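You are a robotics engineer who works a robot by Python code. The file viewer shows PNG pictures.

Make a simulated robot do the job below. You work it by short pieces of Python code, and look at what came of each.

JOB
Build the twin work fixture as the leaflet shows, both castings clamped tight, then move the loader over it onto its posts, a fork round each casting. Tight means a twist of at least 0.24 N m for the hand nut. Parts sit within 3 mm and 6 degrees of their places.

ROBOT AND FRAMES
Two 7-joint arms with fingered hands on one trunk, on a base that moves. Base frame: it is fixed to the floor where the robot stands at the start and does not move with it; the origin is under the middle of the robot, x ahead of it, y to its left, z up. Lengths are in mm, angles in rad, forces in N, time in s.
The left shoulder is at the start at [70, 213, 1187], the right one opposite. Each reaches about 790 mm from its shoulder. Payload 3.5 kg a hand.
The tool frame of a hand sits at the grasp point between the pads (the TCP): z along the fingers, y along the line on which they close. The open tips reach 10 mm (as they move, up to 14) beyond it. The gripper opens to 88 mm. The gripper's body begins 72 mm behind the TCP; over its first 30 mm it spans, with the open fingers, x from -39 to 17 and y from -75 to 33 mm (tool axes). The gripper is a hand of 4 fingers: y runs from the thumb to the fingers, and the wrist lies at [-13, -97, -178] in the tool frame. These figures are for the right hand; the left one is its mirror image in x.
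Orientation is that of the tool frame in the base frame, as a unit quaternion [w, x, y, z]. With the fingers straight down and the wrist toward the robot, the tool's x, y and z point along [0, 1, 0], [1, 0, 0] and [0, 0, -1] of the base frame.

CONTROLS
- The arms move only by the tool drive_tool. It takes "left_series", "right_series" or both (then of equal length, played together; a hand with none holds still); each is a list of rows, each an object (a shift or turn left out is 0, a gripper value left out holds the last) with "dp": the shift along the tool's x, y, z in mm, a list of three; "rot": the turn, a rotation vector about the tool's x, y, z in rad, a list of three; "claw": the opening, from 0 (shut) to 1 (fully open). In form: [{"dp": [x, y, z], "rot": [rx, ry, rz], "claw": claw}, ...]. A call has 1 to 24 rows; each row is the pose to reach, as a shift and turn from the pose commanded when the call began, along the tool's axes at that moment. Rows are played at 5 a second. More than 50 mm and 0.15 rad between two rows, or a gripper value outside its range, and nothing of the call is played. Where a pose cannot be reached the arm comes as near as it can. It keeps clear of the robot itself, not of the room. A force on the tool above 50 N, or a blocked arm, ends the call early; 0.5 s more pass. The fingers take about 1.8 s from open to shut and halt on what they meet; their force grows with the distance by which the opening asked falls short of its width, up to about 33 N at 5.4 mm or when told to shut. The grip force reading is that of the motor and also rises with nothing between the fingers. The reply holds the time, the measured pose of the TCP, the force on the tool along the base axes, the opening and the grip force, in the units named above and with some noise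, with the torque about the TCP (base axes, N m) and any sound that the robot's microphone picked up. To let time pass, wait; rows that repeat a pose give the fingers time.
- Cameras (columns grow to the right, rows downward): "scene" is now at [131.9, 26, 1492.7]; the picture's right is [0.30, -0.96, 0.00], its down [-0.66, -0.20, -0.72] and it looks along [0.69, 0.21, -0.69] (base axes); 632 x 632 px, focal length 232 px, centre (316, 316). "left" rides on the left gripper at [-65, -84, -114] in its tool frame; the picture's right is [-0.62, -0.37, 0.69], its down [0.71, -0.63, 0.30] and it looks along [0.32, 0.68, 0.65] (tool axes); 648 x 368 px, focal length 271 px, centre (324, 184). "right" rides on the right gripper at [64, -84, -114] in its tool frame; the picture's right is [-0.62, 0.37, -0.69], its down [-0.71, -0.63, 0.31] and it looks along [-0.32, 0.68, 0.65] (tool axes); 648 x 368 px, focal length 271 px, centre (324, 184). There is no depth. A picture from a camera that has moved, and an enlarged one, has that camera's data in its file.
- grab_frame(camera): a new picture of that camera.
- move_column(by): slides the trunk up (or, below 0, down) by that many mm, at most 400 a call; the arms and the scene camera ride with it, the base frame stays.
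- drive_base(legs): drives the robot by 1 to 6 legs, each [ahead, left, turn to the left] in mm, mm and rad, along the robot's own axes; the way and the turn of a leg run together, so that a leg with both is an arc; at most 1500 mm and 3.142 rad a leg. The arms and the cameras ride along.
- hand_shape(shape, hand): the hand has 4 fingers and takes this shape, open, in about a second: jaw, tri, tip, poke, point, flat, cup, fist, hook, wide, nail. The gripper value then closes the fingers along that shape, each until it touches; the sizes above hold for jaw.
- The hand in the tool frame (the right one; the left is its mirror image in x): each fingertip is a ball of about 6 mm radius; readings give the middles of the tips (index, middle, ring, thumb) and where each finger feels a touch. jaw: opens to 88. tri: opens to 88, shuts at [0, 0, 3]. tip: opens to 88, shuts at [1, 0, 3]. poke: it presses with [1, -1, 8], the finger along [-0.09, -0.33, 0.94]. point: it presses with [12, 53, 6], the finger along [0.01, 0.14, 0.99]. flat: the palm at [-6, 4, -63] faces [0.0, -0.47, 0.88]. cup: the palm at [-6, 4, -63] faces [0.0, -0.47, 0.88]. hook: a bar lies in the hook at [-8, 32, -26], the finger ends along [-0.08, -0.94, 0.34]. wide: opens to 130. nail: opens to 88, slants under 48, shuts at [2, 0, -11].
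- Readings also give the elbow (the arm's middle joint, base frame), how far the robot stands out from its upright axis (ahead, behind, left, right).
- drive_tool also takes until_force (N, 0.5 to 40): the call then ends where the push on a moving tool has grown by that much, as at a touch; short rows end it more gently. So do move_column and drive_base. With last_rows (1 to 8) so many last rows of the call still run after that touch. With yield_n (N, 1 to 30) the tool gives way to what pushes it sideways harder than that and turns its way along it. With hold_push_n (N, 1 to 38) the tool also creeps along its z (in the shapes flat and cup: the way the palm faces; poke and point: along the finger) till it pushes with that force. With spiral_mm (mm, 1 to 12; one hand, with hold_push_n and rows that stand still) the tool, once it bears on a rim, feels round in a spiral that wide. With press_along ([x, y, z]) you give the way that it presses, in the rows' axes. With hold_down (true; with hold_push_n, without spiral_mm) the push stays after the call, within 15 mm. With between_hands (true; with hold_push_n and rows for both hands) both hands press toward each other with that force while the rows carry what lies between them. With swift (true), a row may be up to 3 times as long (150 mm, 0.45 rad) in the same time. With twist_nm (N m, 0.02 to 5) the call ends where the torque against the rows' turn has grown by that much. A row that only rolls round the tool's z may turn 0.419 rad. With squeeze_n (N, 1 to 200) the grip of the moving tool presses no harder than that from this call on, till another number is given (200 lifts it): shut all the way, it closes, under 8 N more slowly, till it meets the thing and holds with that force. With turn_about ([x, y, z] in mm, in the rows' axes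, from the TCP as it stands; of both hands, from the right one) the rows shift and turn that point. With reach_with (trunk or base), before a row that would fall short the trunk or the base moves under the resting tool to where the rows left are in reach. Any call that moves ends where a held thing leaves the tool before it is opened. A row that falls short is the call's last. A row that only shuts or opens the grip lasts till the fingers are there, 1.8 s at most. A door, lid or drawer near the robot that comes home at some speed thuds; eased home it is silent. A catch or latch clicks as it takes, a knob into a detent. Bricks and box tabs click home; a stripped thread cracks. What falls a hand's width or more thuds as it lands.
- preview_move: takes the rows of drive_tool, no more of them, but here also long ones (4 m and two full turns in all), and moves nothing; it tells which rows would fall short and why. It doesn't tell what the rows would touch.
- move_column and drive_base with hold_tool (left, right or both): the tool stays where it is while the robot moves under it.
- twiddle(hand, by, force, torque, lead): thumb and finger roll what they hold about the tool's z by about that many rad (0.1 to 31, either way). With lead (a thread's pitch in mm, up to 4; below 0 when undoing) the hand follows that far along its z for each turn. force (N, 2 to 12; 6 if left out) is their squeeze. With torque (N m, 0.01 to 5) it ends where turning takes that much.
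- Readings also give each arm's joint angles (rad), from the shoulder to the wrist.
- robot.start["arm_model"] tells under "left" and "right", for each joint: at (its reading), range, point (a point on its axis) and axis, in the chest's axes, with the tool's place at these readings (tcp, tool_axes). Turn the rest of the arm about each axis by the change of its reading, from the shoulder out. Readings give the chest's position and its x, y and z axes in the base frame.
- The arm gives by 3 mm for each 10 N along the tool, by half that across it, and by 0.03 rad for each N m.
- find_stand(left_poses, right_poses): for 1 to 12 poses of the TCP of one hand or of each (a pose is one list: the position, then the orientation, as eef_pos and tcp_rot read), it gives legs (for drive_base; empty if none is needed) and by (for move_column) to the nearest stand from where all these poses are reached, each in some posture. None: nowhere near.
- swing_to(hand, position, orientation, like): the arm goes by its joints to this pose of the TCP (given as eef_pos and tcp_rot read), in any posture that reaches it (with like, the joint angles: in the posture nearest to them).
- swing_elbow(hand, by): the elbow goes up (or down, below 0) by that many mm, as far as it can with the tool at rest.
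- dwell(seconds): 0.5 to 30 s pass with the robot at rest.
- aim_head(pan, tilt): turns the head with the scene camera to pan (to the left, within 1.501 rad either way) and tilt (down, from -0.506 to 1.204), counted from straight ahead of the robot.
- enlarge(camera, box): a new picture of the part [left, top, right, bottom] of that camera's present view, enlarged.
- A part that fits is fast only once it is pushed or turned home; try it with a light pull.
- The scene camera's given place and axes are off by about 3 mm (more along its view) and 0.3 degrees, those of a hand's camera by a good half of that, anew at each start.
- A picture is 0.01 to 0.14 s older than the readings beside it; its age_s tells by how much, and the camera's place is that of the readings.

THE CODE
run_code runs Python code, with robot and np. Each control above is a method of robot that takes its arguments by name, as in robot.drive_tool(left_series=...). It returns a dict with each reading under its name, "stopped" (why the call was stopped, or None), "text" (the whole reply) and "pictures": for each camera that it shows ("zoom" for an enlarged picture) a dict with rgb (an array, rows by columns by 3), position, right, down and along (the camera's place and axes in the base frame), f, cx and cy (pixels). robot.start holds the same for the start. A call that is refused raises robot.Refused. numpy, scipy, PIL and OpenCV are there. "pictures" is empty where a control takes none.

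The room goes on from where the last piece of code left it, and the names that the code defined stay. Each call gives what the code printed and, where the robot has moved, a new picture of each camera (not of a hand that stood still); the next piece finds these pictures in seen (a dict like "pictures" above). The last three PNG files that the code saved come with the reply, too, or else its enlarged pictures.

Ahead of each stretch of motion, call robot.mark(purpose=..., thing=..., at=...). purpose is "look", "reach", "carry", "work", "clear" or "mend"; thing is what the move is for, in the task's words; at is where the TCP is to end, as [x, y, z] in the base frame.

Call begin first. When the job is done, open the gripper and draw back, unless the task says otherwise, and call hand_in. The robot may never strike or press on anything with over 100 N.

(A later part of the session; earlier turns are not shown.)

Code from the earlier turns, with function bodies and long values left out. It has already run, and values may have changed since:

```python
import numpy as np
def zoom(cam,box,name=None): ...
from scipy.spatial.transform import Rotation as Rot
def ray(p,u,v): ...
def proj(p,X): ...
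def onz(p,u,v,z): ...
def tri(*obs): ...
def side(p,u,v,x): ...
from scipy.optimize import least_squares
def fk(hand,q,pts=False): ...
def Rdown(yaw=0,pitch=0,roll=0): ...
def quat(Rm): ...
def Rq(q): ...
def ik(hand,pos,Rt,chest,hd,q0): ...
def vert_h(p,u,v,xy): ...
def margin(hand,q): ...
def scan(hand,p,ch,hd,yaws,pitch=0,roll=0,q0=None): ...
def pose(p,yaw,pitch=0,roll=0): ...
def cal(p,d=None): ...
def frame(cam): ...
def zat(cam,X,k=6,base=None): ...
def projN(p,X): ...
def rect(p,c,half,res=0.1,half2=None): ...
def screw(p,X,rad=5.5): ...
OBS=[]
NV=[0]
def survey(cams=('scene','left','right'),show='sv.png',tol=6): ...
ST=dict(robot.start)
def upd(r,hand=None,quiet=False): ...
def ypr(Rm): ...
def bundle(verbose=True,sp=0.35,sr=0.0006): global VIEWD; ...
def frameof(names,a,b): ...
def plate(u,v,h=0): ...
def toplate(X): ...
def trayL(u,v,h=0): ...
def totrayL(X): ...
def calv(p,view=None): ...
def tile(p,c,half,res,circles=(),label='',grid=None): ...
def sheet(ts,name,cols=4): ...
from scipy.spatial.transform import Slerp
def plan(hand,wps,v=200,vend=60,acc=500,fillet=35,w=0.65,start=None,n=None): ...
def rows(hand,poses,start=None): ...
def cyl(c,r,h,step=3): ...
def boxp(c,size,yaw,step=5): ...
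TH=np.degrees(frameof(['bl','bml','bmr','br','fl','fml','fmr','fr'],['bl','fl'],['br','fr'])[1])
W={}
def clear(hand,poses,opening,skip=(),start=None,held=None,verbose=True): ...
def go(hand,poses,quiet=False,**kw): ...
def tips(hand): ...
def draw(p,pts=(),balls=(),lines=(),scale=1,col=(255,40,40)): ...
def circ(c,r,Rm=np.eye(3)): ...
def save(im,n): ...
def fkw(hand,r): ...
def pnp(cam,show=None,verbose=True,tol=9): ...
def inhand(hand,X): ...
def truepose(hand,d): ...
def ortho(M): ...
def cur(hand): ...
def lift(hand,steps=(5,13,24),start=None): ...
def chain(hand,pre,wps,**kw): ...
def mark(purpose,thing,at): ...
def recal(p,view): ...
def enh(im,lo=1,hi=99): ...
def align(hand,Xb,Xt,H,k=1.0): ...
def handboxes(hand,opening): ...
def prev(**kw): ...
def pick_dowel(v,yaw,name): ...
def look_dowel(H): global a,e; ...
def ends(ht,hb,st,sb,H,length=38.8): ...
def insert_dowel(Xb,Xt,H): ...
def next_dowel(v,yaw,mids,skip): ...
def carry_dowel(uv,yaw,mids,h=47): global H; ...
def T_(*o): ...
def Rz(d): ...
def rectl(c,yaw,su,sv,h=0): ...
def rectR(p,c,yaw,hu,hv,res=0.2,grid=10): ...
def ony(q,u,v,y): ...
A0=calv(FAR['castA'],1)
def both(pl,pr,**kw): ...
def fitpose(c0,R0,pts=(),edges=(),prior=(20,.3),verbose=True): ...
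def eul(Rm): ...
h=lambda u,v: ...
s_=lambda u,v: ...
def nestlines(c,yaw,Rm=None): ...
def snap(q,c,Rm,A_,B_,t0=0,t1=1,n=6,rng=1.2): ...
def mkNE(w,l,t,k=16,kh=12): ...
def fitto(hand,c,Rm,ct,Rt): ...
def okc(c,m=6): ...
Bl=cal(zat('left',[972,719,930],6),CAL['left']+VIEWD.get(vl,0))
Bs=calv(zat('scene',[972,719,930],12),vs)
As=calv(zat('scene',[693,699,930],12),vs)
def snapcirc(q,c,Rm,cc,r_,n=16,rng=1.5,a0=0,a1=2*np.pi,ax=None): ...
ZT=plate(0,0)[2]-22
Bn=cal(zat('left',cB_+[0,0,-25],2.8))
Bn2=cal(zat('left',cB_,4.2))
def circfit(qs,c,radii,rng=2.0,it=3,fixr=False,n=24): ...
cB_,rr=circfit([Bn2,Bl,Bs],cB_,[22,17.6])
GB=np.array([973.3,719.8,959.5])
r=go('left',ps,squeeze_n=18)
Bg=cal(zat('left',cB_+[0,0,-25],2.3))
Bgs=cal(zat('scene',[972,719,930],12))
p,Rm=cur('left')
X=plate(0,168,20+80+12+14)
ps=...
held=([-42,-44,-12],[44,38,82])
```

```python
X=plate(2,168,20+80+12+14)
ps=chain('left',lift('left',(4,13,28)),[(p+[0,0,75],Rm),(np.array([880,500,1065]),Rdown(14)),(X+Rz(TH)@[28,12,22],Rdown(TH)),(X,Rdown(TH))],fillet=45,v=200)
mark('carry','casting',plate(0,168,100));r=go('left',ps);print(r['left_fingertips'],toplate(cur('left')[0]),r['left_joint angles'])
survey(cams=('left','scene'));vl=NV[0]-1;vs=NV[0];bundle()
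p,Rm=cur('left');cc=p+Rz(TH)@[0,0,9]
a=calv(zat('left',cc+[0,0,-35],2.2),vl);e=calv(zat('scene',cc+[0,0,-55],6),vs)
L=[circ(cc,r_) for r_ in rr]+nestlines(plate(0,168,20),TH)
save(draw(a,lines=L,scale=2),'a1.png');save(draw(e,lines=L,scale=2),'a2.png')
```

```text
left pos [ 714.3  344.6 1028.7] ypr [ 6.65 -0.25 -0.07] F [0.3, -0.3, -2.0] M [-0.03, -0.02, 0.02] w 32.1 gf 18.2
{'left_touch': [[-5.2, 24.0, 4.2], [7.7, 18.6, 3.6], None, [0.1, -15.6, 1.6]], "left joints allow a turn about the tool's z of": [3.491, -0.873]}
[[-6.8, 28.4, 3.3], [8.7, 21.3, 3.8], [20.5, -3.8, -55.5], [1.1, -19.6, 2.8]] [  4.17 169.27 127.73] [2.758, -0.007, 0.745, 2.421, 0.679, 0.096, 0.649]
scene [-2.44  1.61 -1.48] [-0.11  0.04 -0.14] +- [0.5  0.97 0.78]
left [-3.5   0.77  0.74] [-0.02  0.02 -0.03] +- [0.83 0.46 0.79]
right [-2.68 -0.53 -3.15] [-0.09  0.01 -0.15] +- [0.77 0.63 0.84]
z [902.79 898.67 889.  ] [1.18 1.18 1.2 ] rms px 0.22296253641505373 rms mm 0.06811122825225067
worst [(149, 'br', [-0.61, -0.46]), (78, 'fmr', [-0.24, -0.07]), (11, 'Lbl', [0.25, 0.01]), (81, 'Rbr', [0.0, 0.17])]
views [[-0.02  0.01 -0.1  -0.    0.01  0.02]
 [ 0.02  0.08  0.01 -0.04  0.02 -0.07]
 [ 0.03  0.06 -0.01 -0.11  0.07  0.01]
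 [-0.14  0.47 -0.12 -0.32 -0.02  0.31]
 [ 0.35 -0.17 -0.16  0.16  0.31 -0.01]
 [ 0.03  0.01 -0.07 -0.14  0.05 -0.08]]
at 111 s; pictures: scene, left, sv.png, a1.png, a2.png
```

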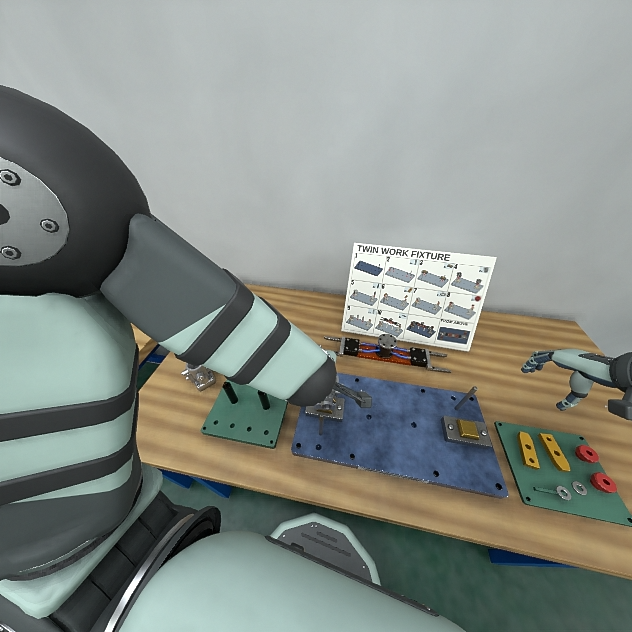

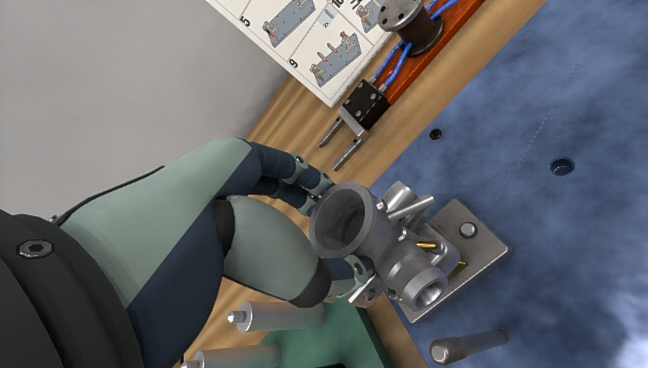

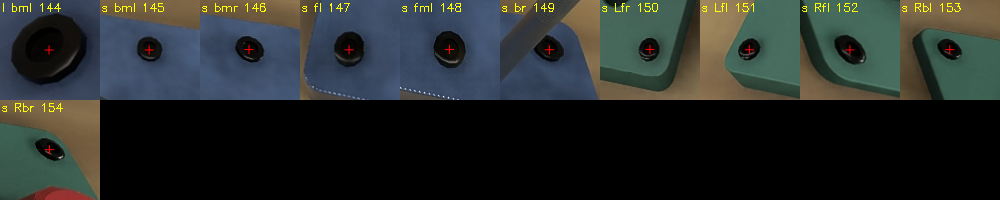

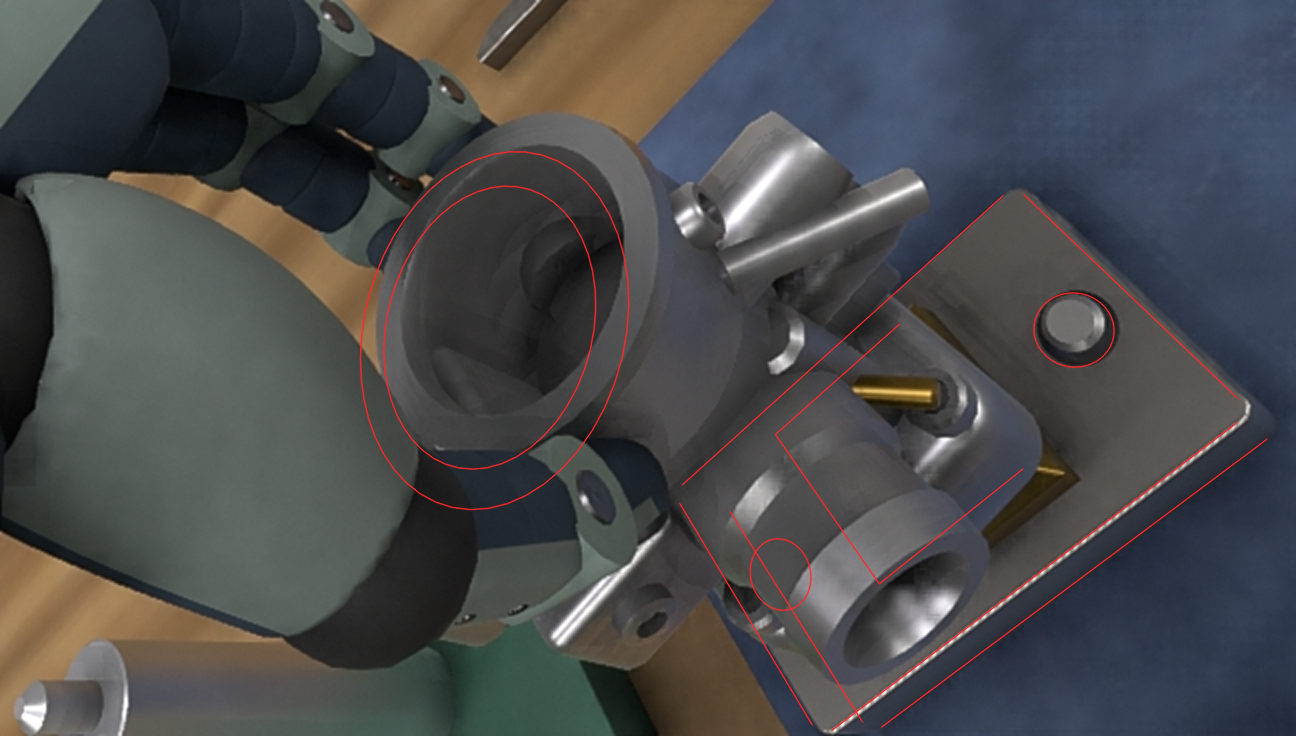

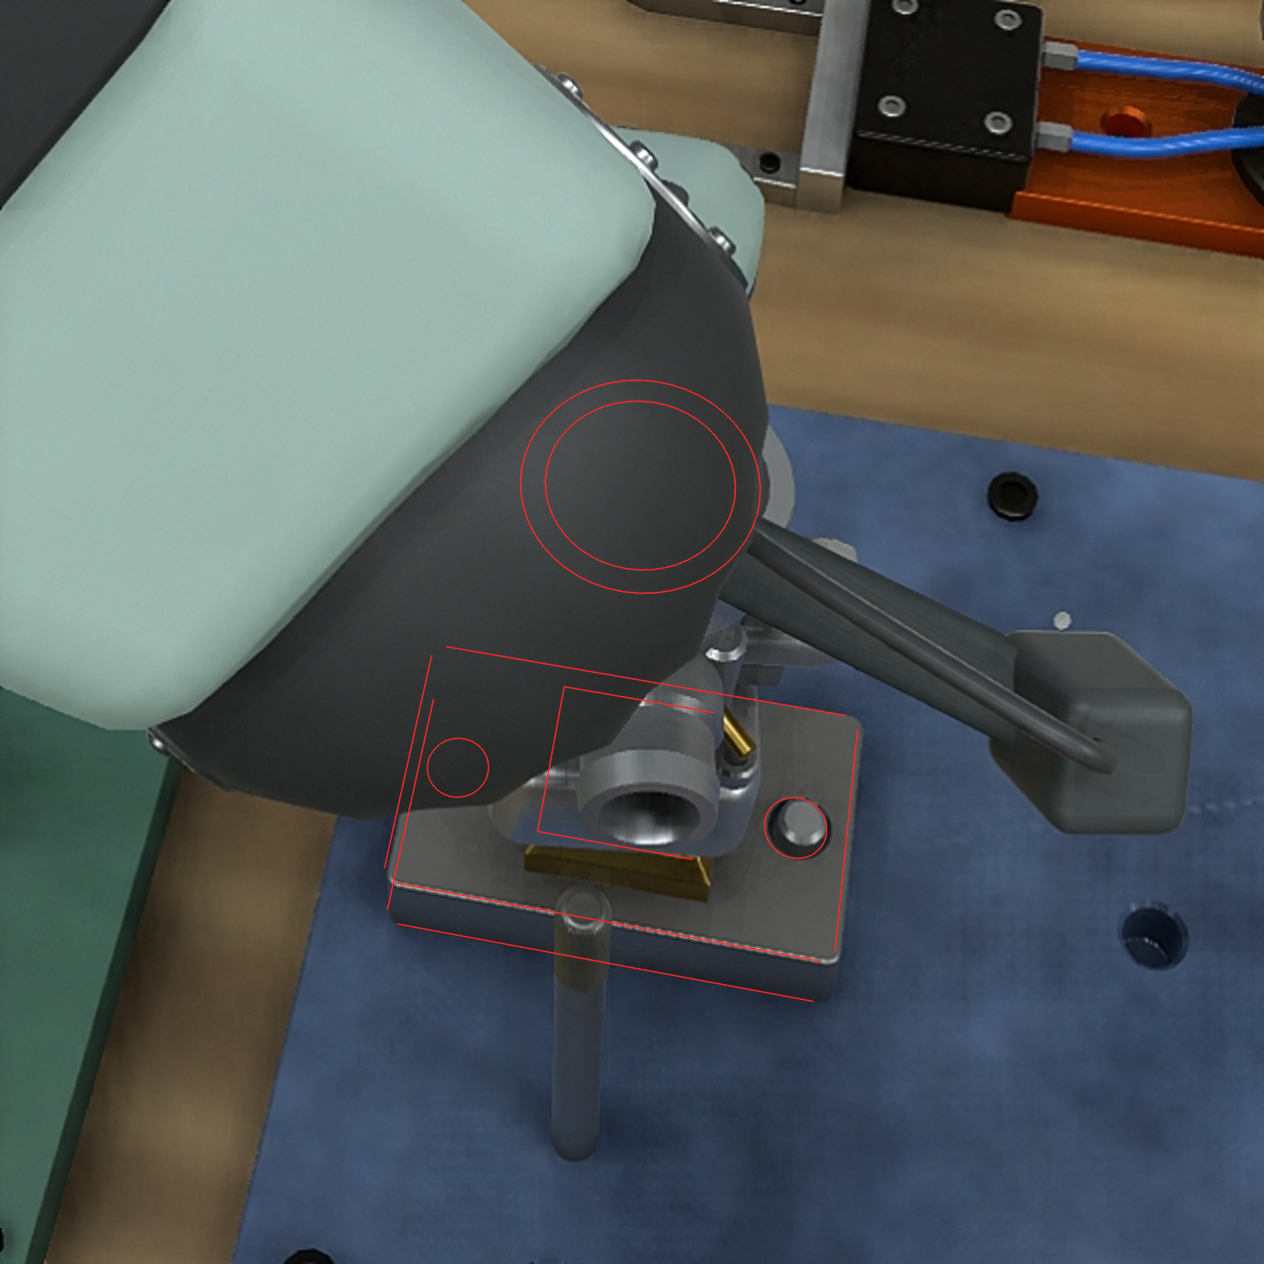

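```python
OBS.pop(148);bundle(False)
def shifted(q,X,uv):
    """move the camera sideways so that X falls on uv"""
    o,d=ray(q,*uv);v=(X-o)-((X-o)@d)*d;q=dict(q);q['position']=q['position']+v;return q
C0=np.array([973.6,720.0,ZT+89.5])
def rimc(q,c):
    E=[t[3] for r_ in rr for t in snapcirc(q,c,np.eye(3),[0,0,0],r_,32,2.0)];P=np.array([onz(q,*uv,c[2])[:2] for uv in E])
    def f(x): d=np.linalg.norm(P-x[:2],axis=1);return np.minimum(np.abs(d-22*x[2]),np.abs(d-17.5*x[2]))
    s=least_squares(f,np.r_[c[:2],1],loss='cauchy',f_scale=.2);print('rim',s.x,np.median(s.fun));return proj(q,np.r_[s.x[:2],c[2]])
Bl_=shifted(Bl,C0,rimc(Bl,C0));Bn_=shifted(Bn,C0,rimc(Bn,C0));Bs_=shifted(Bs,C0,rimc(Bs,C0))
FO={'ring':[(Bl_,645,155),(Bn_,758,296),(Bs_,712,512)],'rod':[(Bl_,878,108),(Bn_,1017,265),(Bs_,864,644)],'brass':[(Bl_,936,343),(Bn_,1014,468),(Bs_,756,796)],
'scrR':[(Bl_,945,352),(Bn_,1016,455),(Bs_,768,820)],'tube':[(Bl_,894,559),(Bs_,582,840)],'bossL':[(Bl_,626,630),(Bs_,418,736)],'lugL':[(Bl_,521,666),(Bs_,356,686)],'btn':[(Bl_,283,503),(Bs_,338,458)],'lugU':[(Bl_,324,626),(Bs_,278,528)],'bossU':[(Bl_,494,535),(Bs_,410,590)]}
CM={}
for n,o in FO.items():
    X,er=tri(*[(q,u/2,v/2) for q,u,v in o]);CM[n]=Rz(-20)@(X-C0);print(n,CM[n],er)
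```

```text
rim [973.96 719.61   1.  ] 0.042138495387874286
rim [972.57 720.48   1.  ] 0.04220935159244377
rim [972.68 719.28   0.99] 0.05929973830811974
ring [-10.49 -21.57  -8.26] [0.26, 0.7, 0.77]
rod [-16.17 -39.85 -29.78] [0.25, 0.2, 0.07]
brass [-24.27 -20.93 -52.73] [0.28, 0.15, 0.19]
scrR [-20.42 -20.28 -61.22] [0.18, 0.07, 0.17]
tube [-44.85  -0.58 -41.25] [0.36, 0.36]
bossL [-24.39  25.74 -37.84] [0.35, 0.35]
lugL [-17.74  35.96 -33.92] [0.42, 0.42]
btn [ 0.37 34.73 -4.59] [0.15, 0.15]
lugU [-13.57  41.39  -6.27] [0.37, 0.37]
bossU [-21.31  21.89 -12.09] [0.05, 0.05]
at 111 s; pictures: none, as the robot has not moved
```

```python
def castlines(c,Rm):
    T=lambda m:np.array(c)+Rm@np.array(m,float)
    ax=Rm@np.array([[0,0,1],[1,0,0],[0,1,0.]])
    return [circ(c,22,Rm),circ(c,17.5,Rm),circ(T(CM['tube']),14.5,ax),np.array([T([a_*25.5,b_*25.5,-89.5]) for a_,b_ in[(1,1),(1,-1),(-1,-1),(-1,1),(1,1)]])],[T(m) for m in CM.values()]
pts=[(a,CM[n],h(*uv)) for n,uv in dict(ring=(707,211),rod=(918,190),brass=(938,394),scrR=(940,402),tube=(906,611),bossL=(651,622),lugL=(558,640)).items()]+[(e,CM[n],h(*uv),.7) for n,uv in dict(tube=(647,818),scrR=(737,768),brass=(748,750)).items()]
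cc,Rc=fitpose(cc,Rz(TH),pts+[(a,(0,0,0),h(514,283),.5)],[]);print(toplate(cc),eul(Rc))
for it in range(2):
    es=snapcirc(a,cc,Rc,[0,0,0],17.5,20,1.5)
    cc,Rc=fitpose(cc,Rc,pts,[t+(.6,) for t in es]);print(toplate(cc),eul(Rc),'base',toplate(cc+Rc@[0,0,-89.5]),inhand('left',cc))
L,Pp=castlines(cc,Rc)
save(draw(a,lines=L,pts=Pp,scale=2),'a1.png');save(draw(e,lines=L,pts=Pp,scale=2)[400:1050,350:950],'a2.png')
```

```text
rms 0.41 sd [0.38 0.26 0.52] [0.34 0.48 0.33] res [-0.3  0.   0.1  0.   0.   0.3  0.  -0.5  0.1  0.  -0.1  0.3  0.1 -0.9  0.3  0.1 -0.3 -0.7 -0.3  1.  -0.3 -0.7]
[  8.75 163.73 134.17] [9.3  4.82 5.84]
rms 0.31 sd [0.23 0.19 0.32] [0.28 0.3  0.35] 
[  7.69 163.57 135.54] [9.23 3.9  5.57] base [  0.32 171.17  46.67] [-5.53  3.38 -7.82]
rms 0.33 sd [0.24 0.19 0.34] [0.28 0.31 0.35] 
[  7.81 163.56 135.4 ] [9.22 3.98 5.61] base [  0.31 171.21  46.54] [-5.54  3.5  -7.67]
at 111 s; pictures: a1.png, a2.png
```

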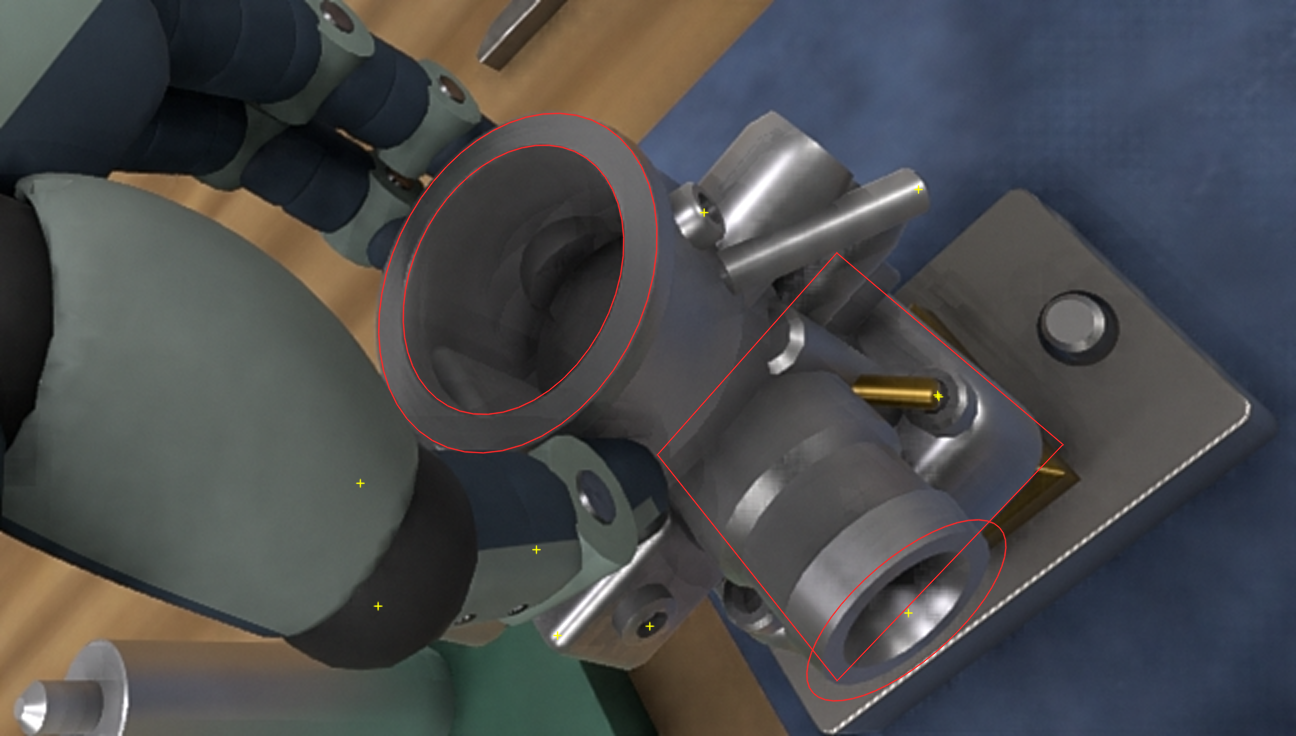

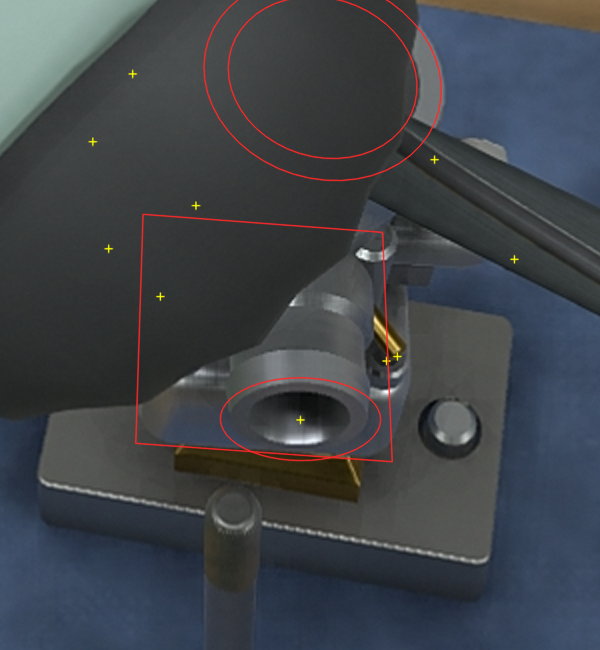

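```python
p1,R1=fitto('left',cc,Rc,plate(0,168,20+89.5),Rz(TH));print(toplate(p1),ypr(R1))
p,Rm=cur('left');sl=Slerp([0,1],Rot.from_matrix([Rm,R1]))
ps=[(p+(p1+[0,0,21]-p)*t,sl([t])[0].as_matrix(),None) for t in (.4,.8,1)]+[(p1+[0,0,h_],R1,None) for h_ in (17,13,10,6,2,-1,-4)]
if prev(left=ps):
    mark('work','casting',p1);r=go('left',ps,until_force=7);print(cur('left')[0]-p1,r['left_fingertips'])
    cs=plate(0,168,109.5);L,Pp=castlines(cs,Rz(TH));L+=nestlines(plate(0,168,20),TH)[:4]
    a=cal(zat('left',cs+[0,0,-40],2.2));e=cal(zat('scene',cs+[0,0,-55],8))
    save(draw(a,lines=L,pts=Pp,scale=2),'a1.png');save(draw(e,lines=L,pts=Pp,scale=1.5),'a2.png')
```

```text
[ -2.04 173.24 101.12] [-2.15  4.66 -4.94]
preview: left hand would fall short: row 3, 4, 5, 6, 7, 8, 9, 10 (row 3: joint 4 at its end (1 is at the shoulder); short by 5.0 mm and 0.035 rad; the last pose is in reach with the trunk moved by 50.0 mm; with reach_with the robot looks for a place from which the rows are in reach)
at 111 s; pictures: scene
```

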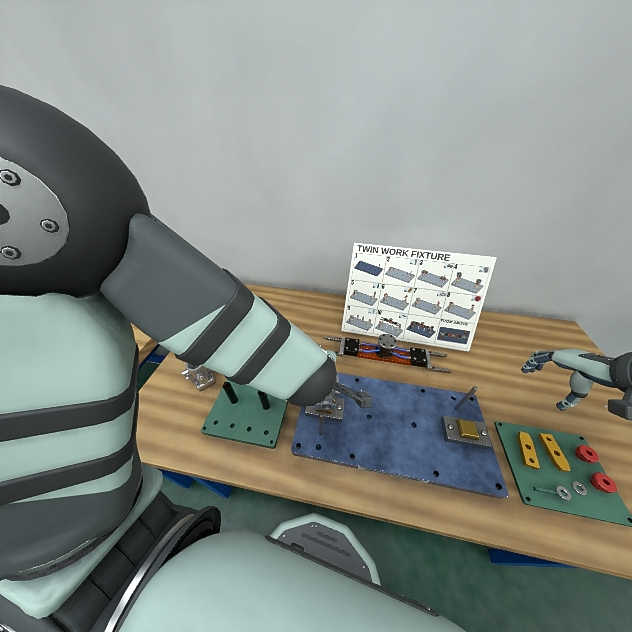

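```python
qL_=np.array(ST['left_joint angles'])
for ch in ([278,108,1186],[270,120,1186]):
    print(ch,'now',ik('left',p1,R1,np.array(ch,float),0,qL_)[:2],'A',scan('left',[702,692,957],ch,0,[-35]),scan('left',[702,692,1100],ch,0,[-35]),'stR',scan('left',plate(0,-177,97),ch,0,[-83]),scan('left',plate(0,-177,200),ch,0,[-83]),'heelR',scan('left',plate(92,-168,75),ch,0,[-60,-40,-20]),'heelL',scan('left',plate(-92,168,75),ch,0,[-83,-60]))
print(robot.find_stand(left_poses=[pose([702,692,957],-35),pose(plate(0,-177,97),-83),pose(plate(0,-177,130),-83),pose(plate(92,-168,75),-50),pose(plate(-92,168,75),-70),list(p1)+quat(R1)])['text'])
```

```text
[278, 108, 1186] now (array([ 2.77,  0.74,  0.14,  2.43,  0.4 ,  0.38, -0.42]), np.float64(0.0015027384471954209)) A -35:ok(0.46) -35:ok(0.29) stR -83:ok(0.03) -83:ok(0.03) heelR -60:ok(0.03) -40:ok(0.03) -20:ok(0.03) heelL -83:ok(0.23) -60:ok(0.09)
[270, 120, 1186] now (array([ 2.72,  0.68,  0.19,  2.41,  0.4 ,  0.39, -0.36]), np.float64(0.0013847176634124278)) A -35:ok(0.41) -35:ok(0.32) stR -83:ok(0.03) -83:ok(0.03) heelR -60:ok(0.03) -40:ok(0.03) -20:ok(0.03) heelL -83:ok(0.22) -60:ok(0.11)
legs: [[-75.0, -75.0, 0.0], [0.0, 0.0, -0.262]]
by: -100.0
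at 111 s; pictures: scene
```

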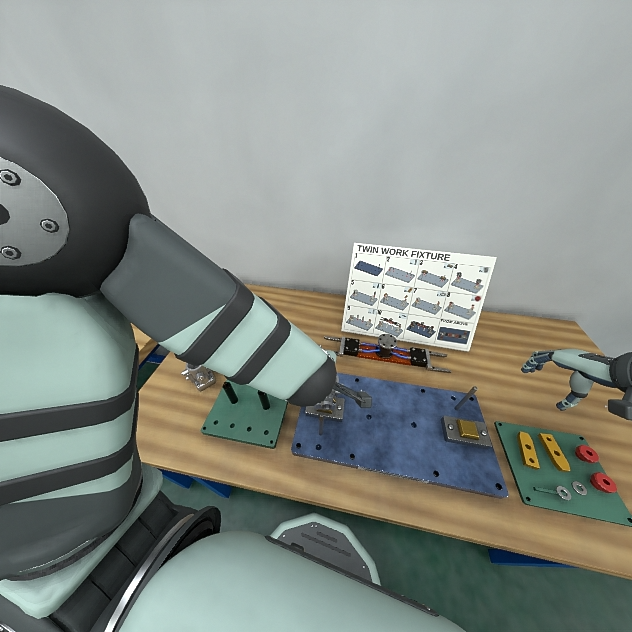

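```python
print(scan('left',[702,692,957],[271,90,1186],0,[-35]),scan('left',[702,692,1100],[271,90,1186],0,[-35]))
pin=inhand('left',cc);Rin=cur('left')[1].T@Rc
mark('carry','casting',cur('left')[0])
r=upd(robot.drive_base(legs=[[-48,-167,0]],hold_tool='left'));print(r['robot x, y, heading'],r['left_fingertips'],r['left_joint angles'],toplate(cur('left')[0]))
survey(cams=('left','scene'));vl=NV[0]-1;vs=NV[0];bundle(False)
p,Rm=cur('left');cc=p+Rm@pin;Rc=Rm@Rin
a=calv(zat('left',cc+[0,0,-35],2.2),vl);e=calv(zat('scene',cc+[0,0,-55],7),vs)
L,Pp=castlines(cc,Rc);L+=nestlines(plate(0,168,20),TH)[:4]
save(draw(a,lines=L,pts=Pp,scale=2),'a1.png');save(draw(e,lines=L,pts=Pp,scale=2),'a2.png')
```

```text
-35:ok(0.65) -35:ok(0.34)
left pos [ 715.   345.5 1030. ] ypr [ 6.57 -0.25 -0.07] F [0.1, 0.6, -1.7] M [0.0, -0.04, -0.03] w 31.2 gf 18.2
right pos [ 750.5 -234.9 1084.4] ypr [25.16 -0.    0.  ] F [0.1, -0.4, -0.1] M [0.0, -0.02, 0.0] w 65.3 gf 0.0
{'left_touch': [[-6.8, 25.5, 5.8], [5.6, 17.3, 3.7], None, [-2.0, -16.4, 3.9]]}
[272.2, 94.2, -0.003] [[-6.8, 28.4, 3.3], [8.5, 20.3, 3.9], [20.5, -3.8, -55.5], [-0.3, -20.2, 2.7]] [2.794, 0.55, 0.258, 2.349, 0.592, 0.197, -0.115] [  4.49 168.46 127.31]
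at 115 s; pictures: scene, right, sv.png, a1.png, a2.png
```

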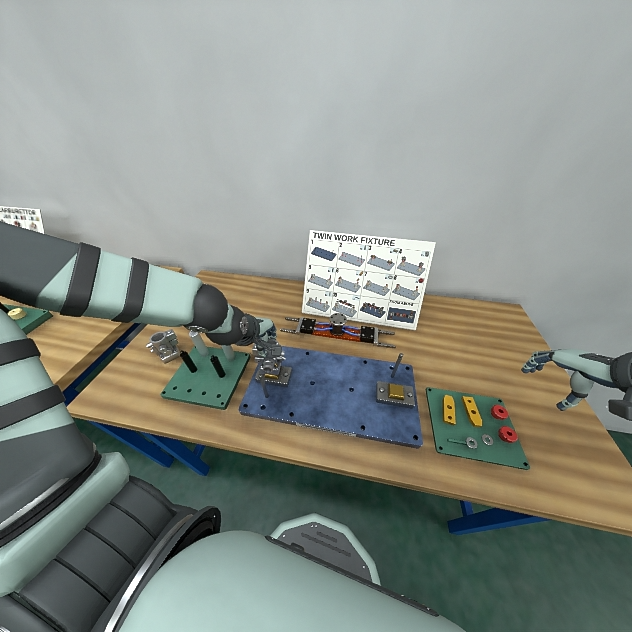

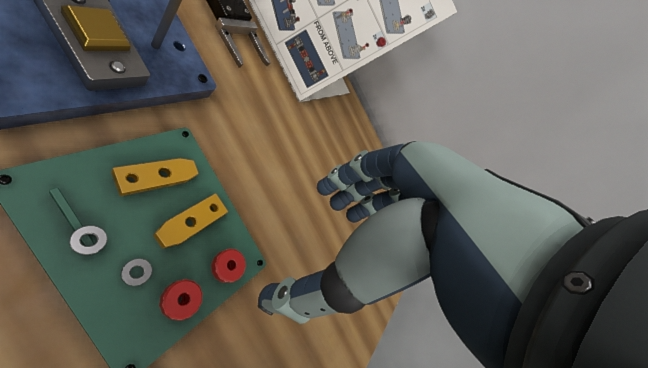

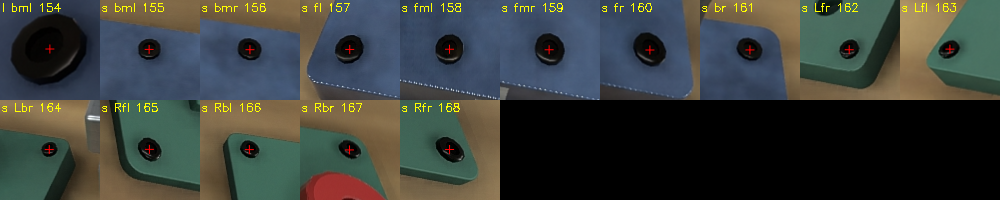

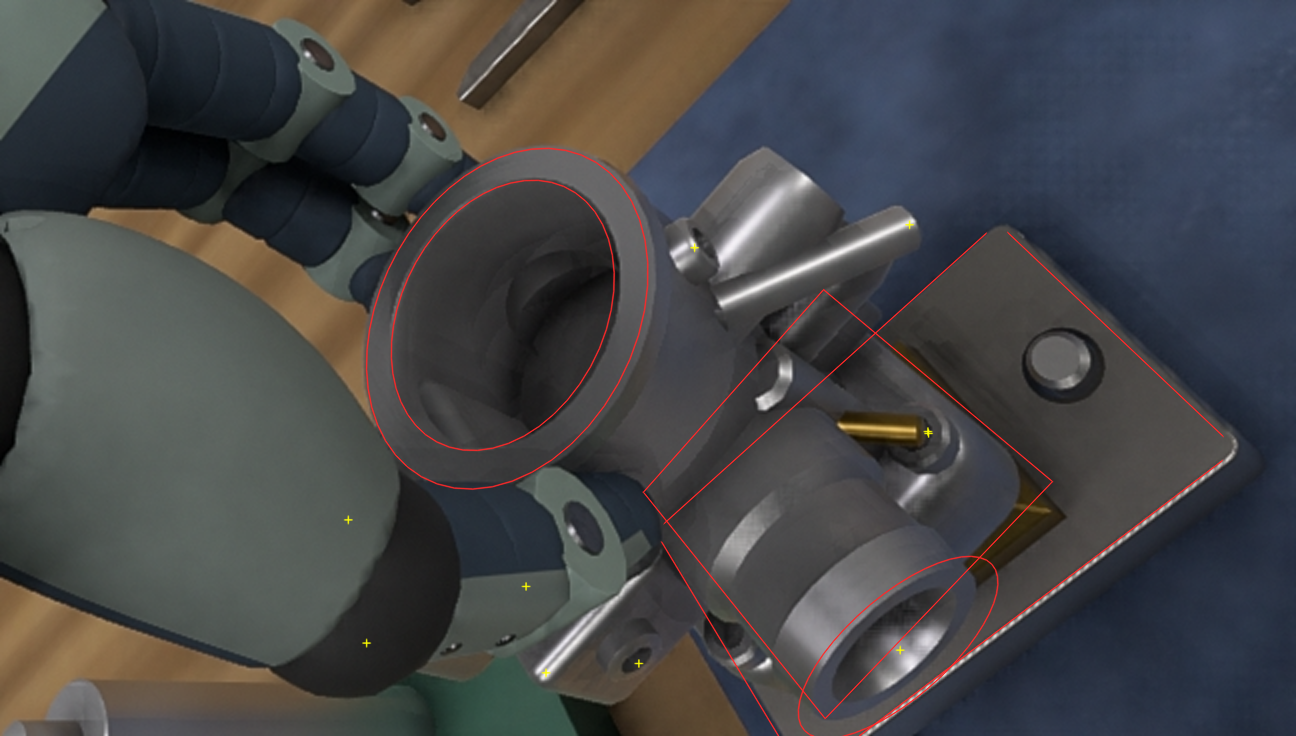

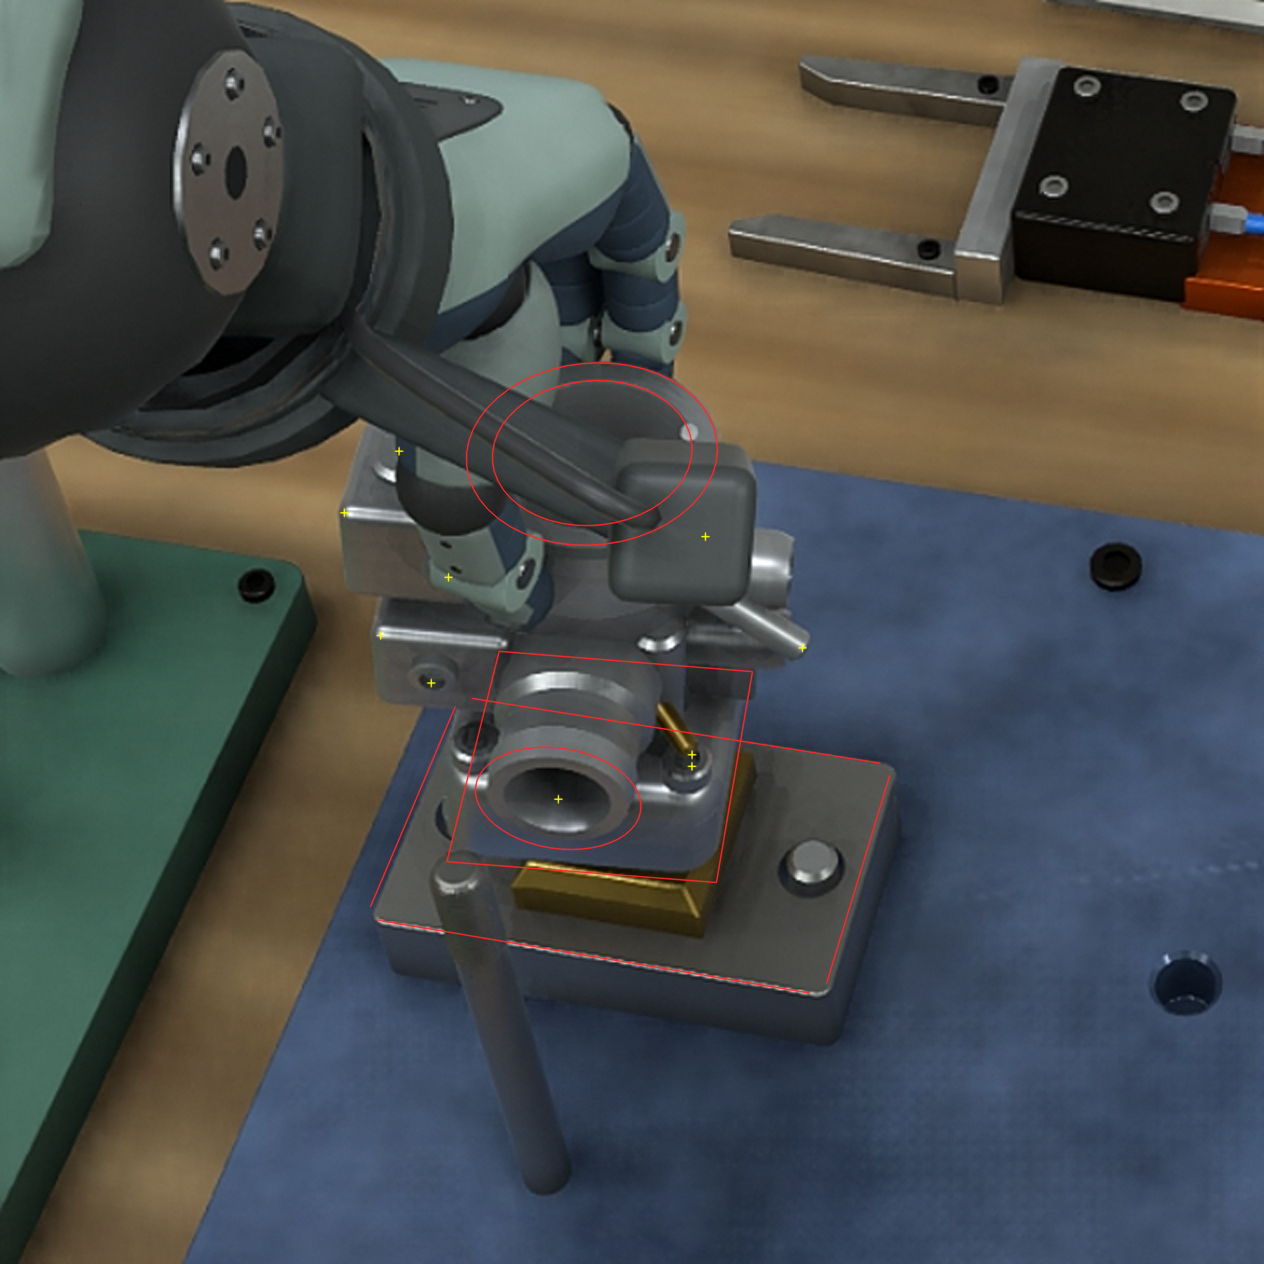

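```python
pts=[(a,CM[n],h(*uv)) for n,uv in dict(ring=(700,246),rod=(910,228),brass=(921,432),scrR=(922,440),tube=(892,648),bossL=(635,664),lugL=(542,677)).items()]+[(e,CM[n],h(*uv),.7) for n,uv in dict(tube=(555,796),scrR=(687,762),brass=(689,750),rod=(803,645),bossL=(432,680),lugL=(382,634),lugU=(346,513)).items()]
for it in range(2):
    es=snapcirc(a,cc,Rc,[0,0,0],17.5,20,1.5)
    cc,Rc=fitpose(cc,Rc,pts,[t+(.6,) for t in es]);print(toplate(cc),eul(Rc),'base',toplate(cc+Rc@[0,0,-89.5]))
p1,R1=fitto('left',cc,Rc,plate(0,168,20+89.5),Rz(TH));print(toplate(p1),ypr(R1))
p,Rm=cur('left');sl=Slerp([0,1],Rot.from_matrix([Rm,R1]))
ps=[(p+(p1+[0,0,21]-p)*t,sl([t])[0].as_matrix(),None) for t in (.4,.8,1)]+[(p1+[0,0,h_],R1,None) for h_ in (17,13,10,6,2,-1,-4)]
if prev(left=ps):
    mark('work','casting',p1);r=go('left',ps,until_force=7);print(cur('left')[0]-p1,r['left_fingertips'])
    cs=plate(0,168,109.5);L,Pp=castlines(cs,Rz(TH));L+=nestlines(plate(0,168,20),TH)[:4]
    a=cal(zat('left',cs+[0,0,-40],2.2));e=cal(zat('scene',cs+[0,0,-55],8))
    save(draw(a,lines=L,pts=Pp,scale=2),'a1.png');save(draw(e,lines=L,pts=Pp,scale=1.5),'a2.png')
```

```text
rms 0.25 sd [0.23 0.18 0.33] [0.25 0.26 0.26] 
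[  7.51 162.6  135.29] [9.73 2.91 7.16] base [  1.18 172.84  46.61]
rms 0.26 sd [0.23 0.18 0.33] [0.24 0.26 0.26] 
[  7.58 162.6  135.21] [9.76 2.97 7.21] base [  1.15 172.89  46.54]
[ -1.8 173.5 100.8] [-2.72  3.88 -6.71]
preview: every row is in reach
left pos [ 708.1  349.3 1003. ] ypr [-3.02  4.07 -6.55] F [-0.8, -1.1, 0.0] M [0.03, 0.06, -0.06] w 30.3 gf 17.9
STOPPED: stopped in row 10 (left hand): the force on the tool changed by as much as was asked; the commanded pose now lies on the row's line, as far along as the tool got
{'left_touch': [[-7.2, 25.2, 5.3], [7.8, 18.9, 3.8], None, [-1.4, -16.4, 3.6]], "left joints allow a turn about the tool's z of": [3.491, -4.014], 'stopped in row 10 (left hand)': "the force on the tool changed by as much as was asked; the commanded pose now lies on the row's line, as far along as the tool got"}
[ 0.87  0.46 -0.52] [[-8.5, 28.1, 4.2], [10.6, 20.3, 3.0], [20.5, -3.8, -55.5], [0.8, -19.7, 3.0]]
at 118 s; pictures: scene, left, a1.png, a2.png
```

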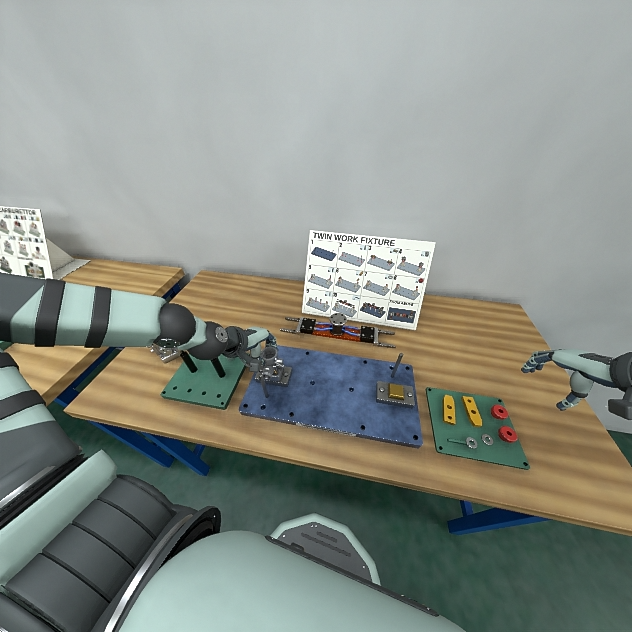

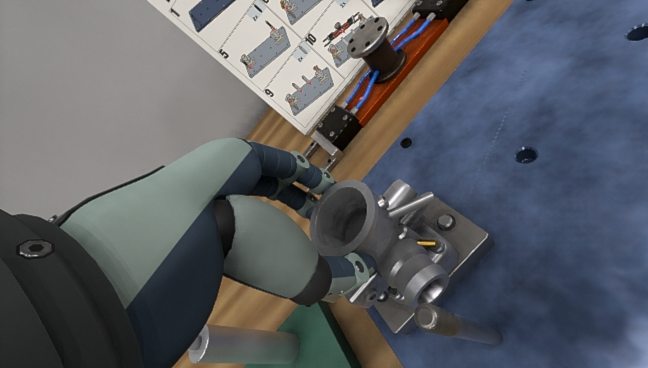

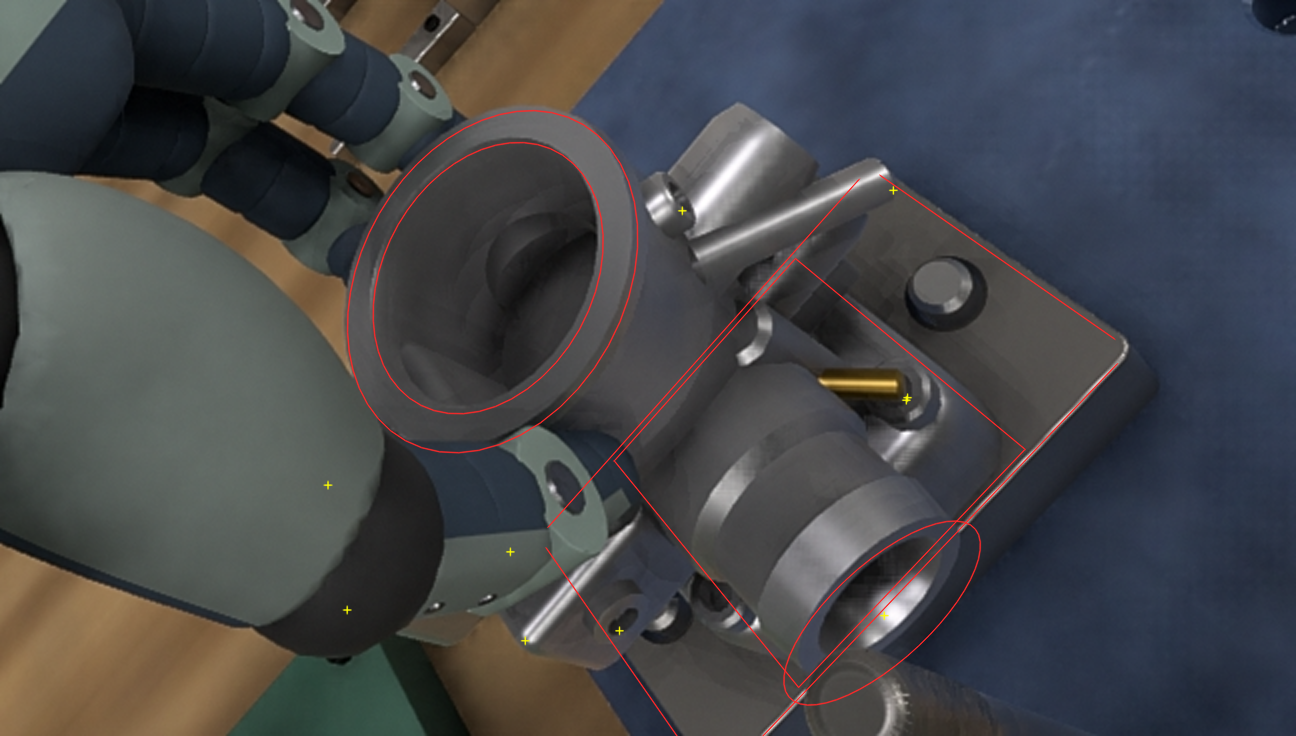

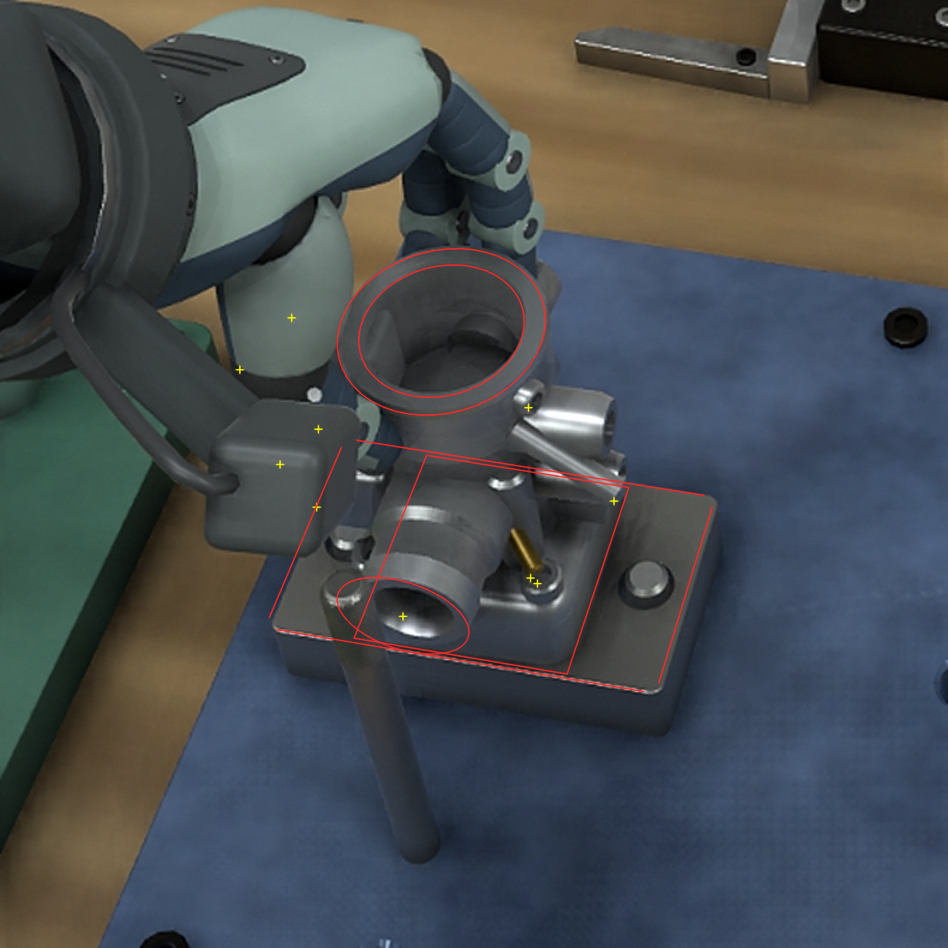

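```python
pts=[(a,CM[n],h(*uv)) for n,uv in dict(ring=(678,203),rod=(884,176),brass=(900,385),scrR=(905,393),tube=(880,595),bossL=(623,620),lugL=(530,640)).items()]+[(e,CM[n],np.array(uv)/1.5,.7) for n,uv in dict(ring=(532,402),rod=(620,490),brass=(540,570),scrR=(542,578),tube=(418,611)).items()]
cc,Rc=cs,Rz(TH)
for it in range(2):
    es=snapcirc(a,cc,Rc,[0,0,0],17.5,20,1.5)+snapcirc(e,cc,Rc,[0,0,0],17.5,20,1.5)
    cc,Rc=fitpose(cc,Rc,pts,[t+(.6,) for t in es]);print(toplate(cc),eul(Rc),'base',toplate(cc+Rc@[0,0,-89.5]))
Asn=calv(zat('scene',[693,699,930],12),vs)
cA_,_=circfit([As,A0],np.r_[693.5,699.5,ZT+89.5],[22,17.5],fixr=True)
cA_=np.r_[onz(As,*proj(As,cA_),ZT+89.5)];print(cA_)
yawA=-125
L,Pp=castlines(cA_,Rz(yawA))
sheet([rectR(As,cA_+[0,0,-7],-35,50,50,.2),draw(Asn,lines=L,pts=Pp),draw(As,lines=L,pts=Pp)],'a1.png',3)
```

```text
rms 0.26 sd [0.24 0.14 0.32] [0.28 0.24 0.37] 
[  1.74 168.17 108.56] [ 1.73  0.35 -0.27] base [  1.2  167.73  19.07]
rms 0.28 sd [0.24 0.14 0.32] [0.28 0.24 0.37] 
[  1.79 168.11 108.5 ] [ 1.75  0.35 -0.18] base [  1.25 167.81  19.  ]
[690.95 697.66 971.87] [22.  17.5] med 0.25 40
[692.16 699.67 969.3 ]
at 118 s; pictures: a1.png
```

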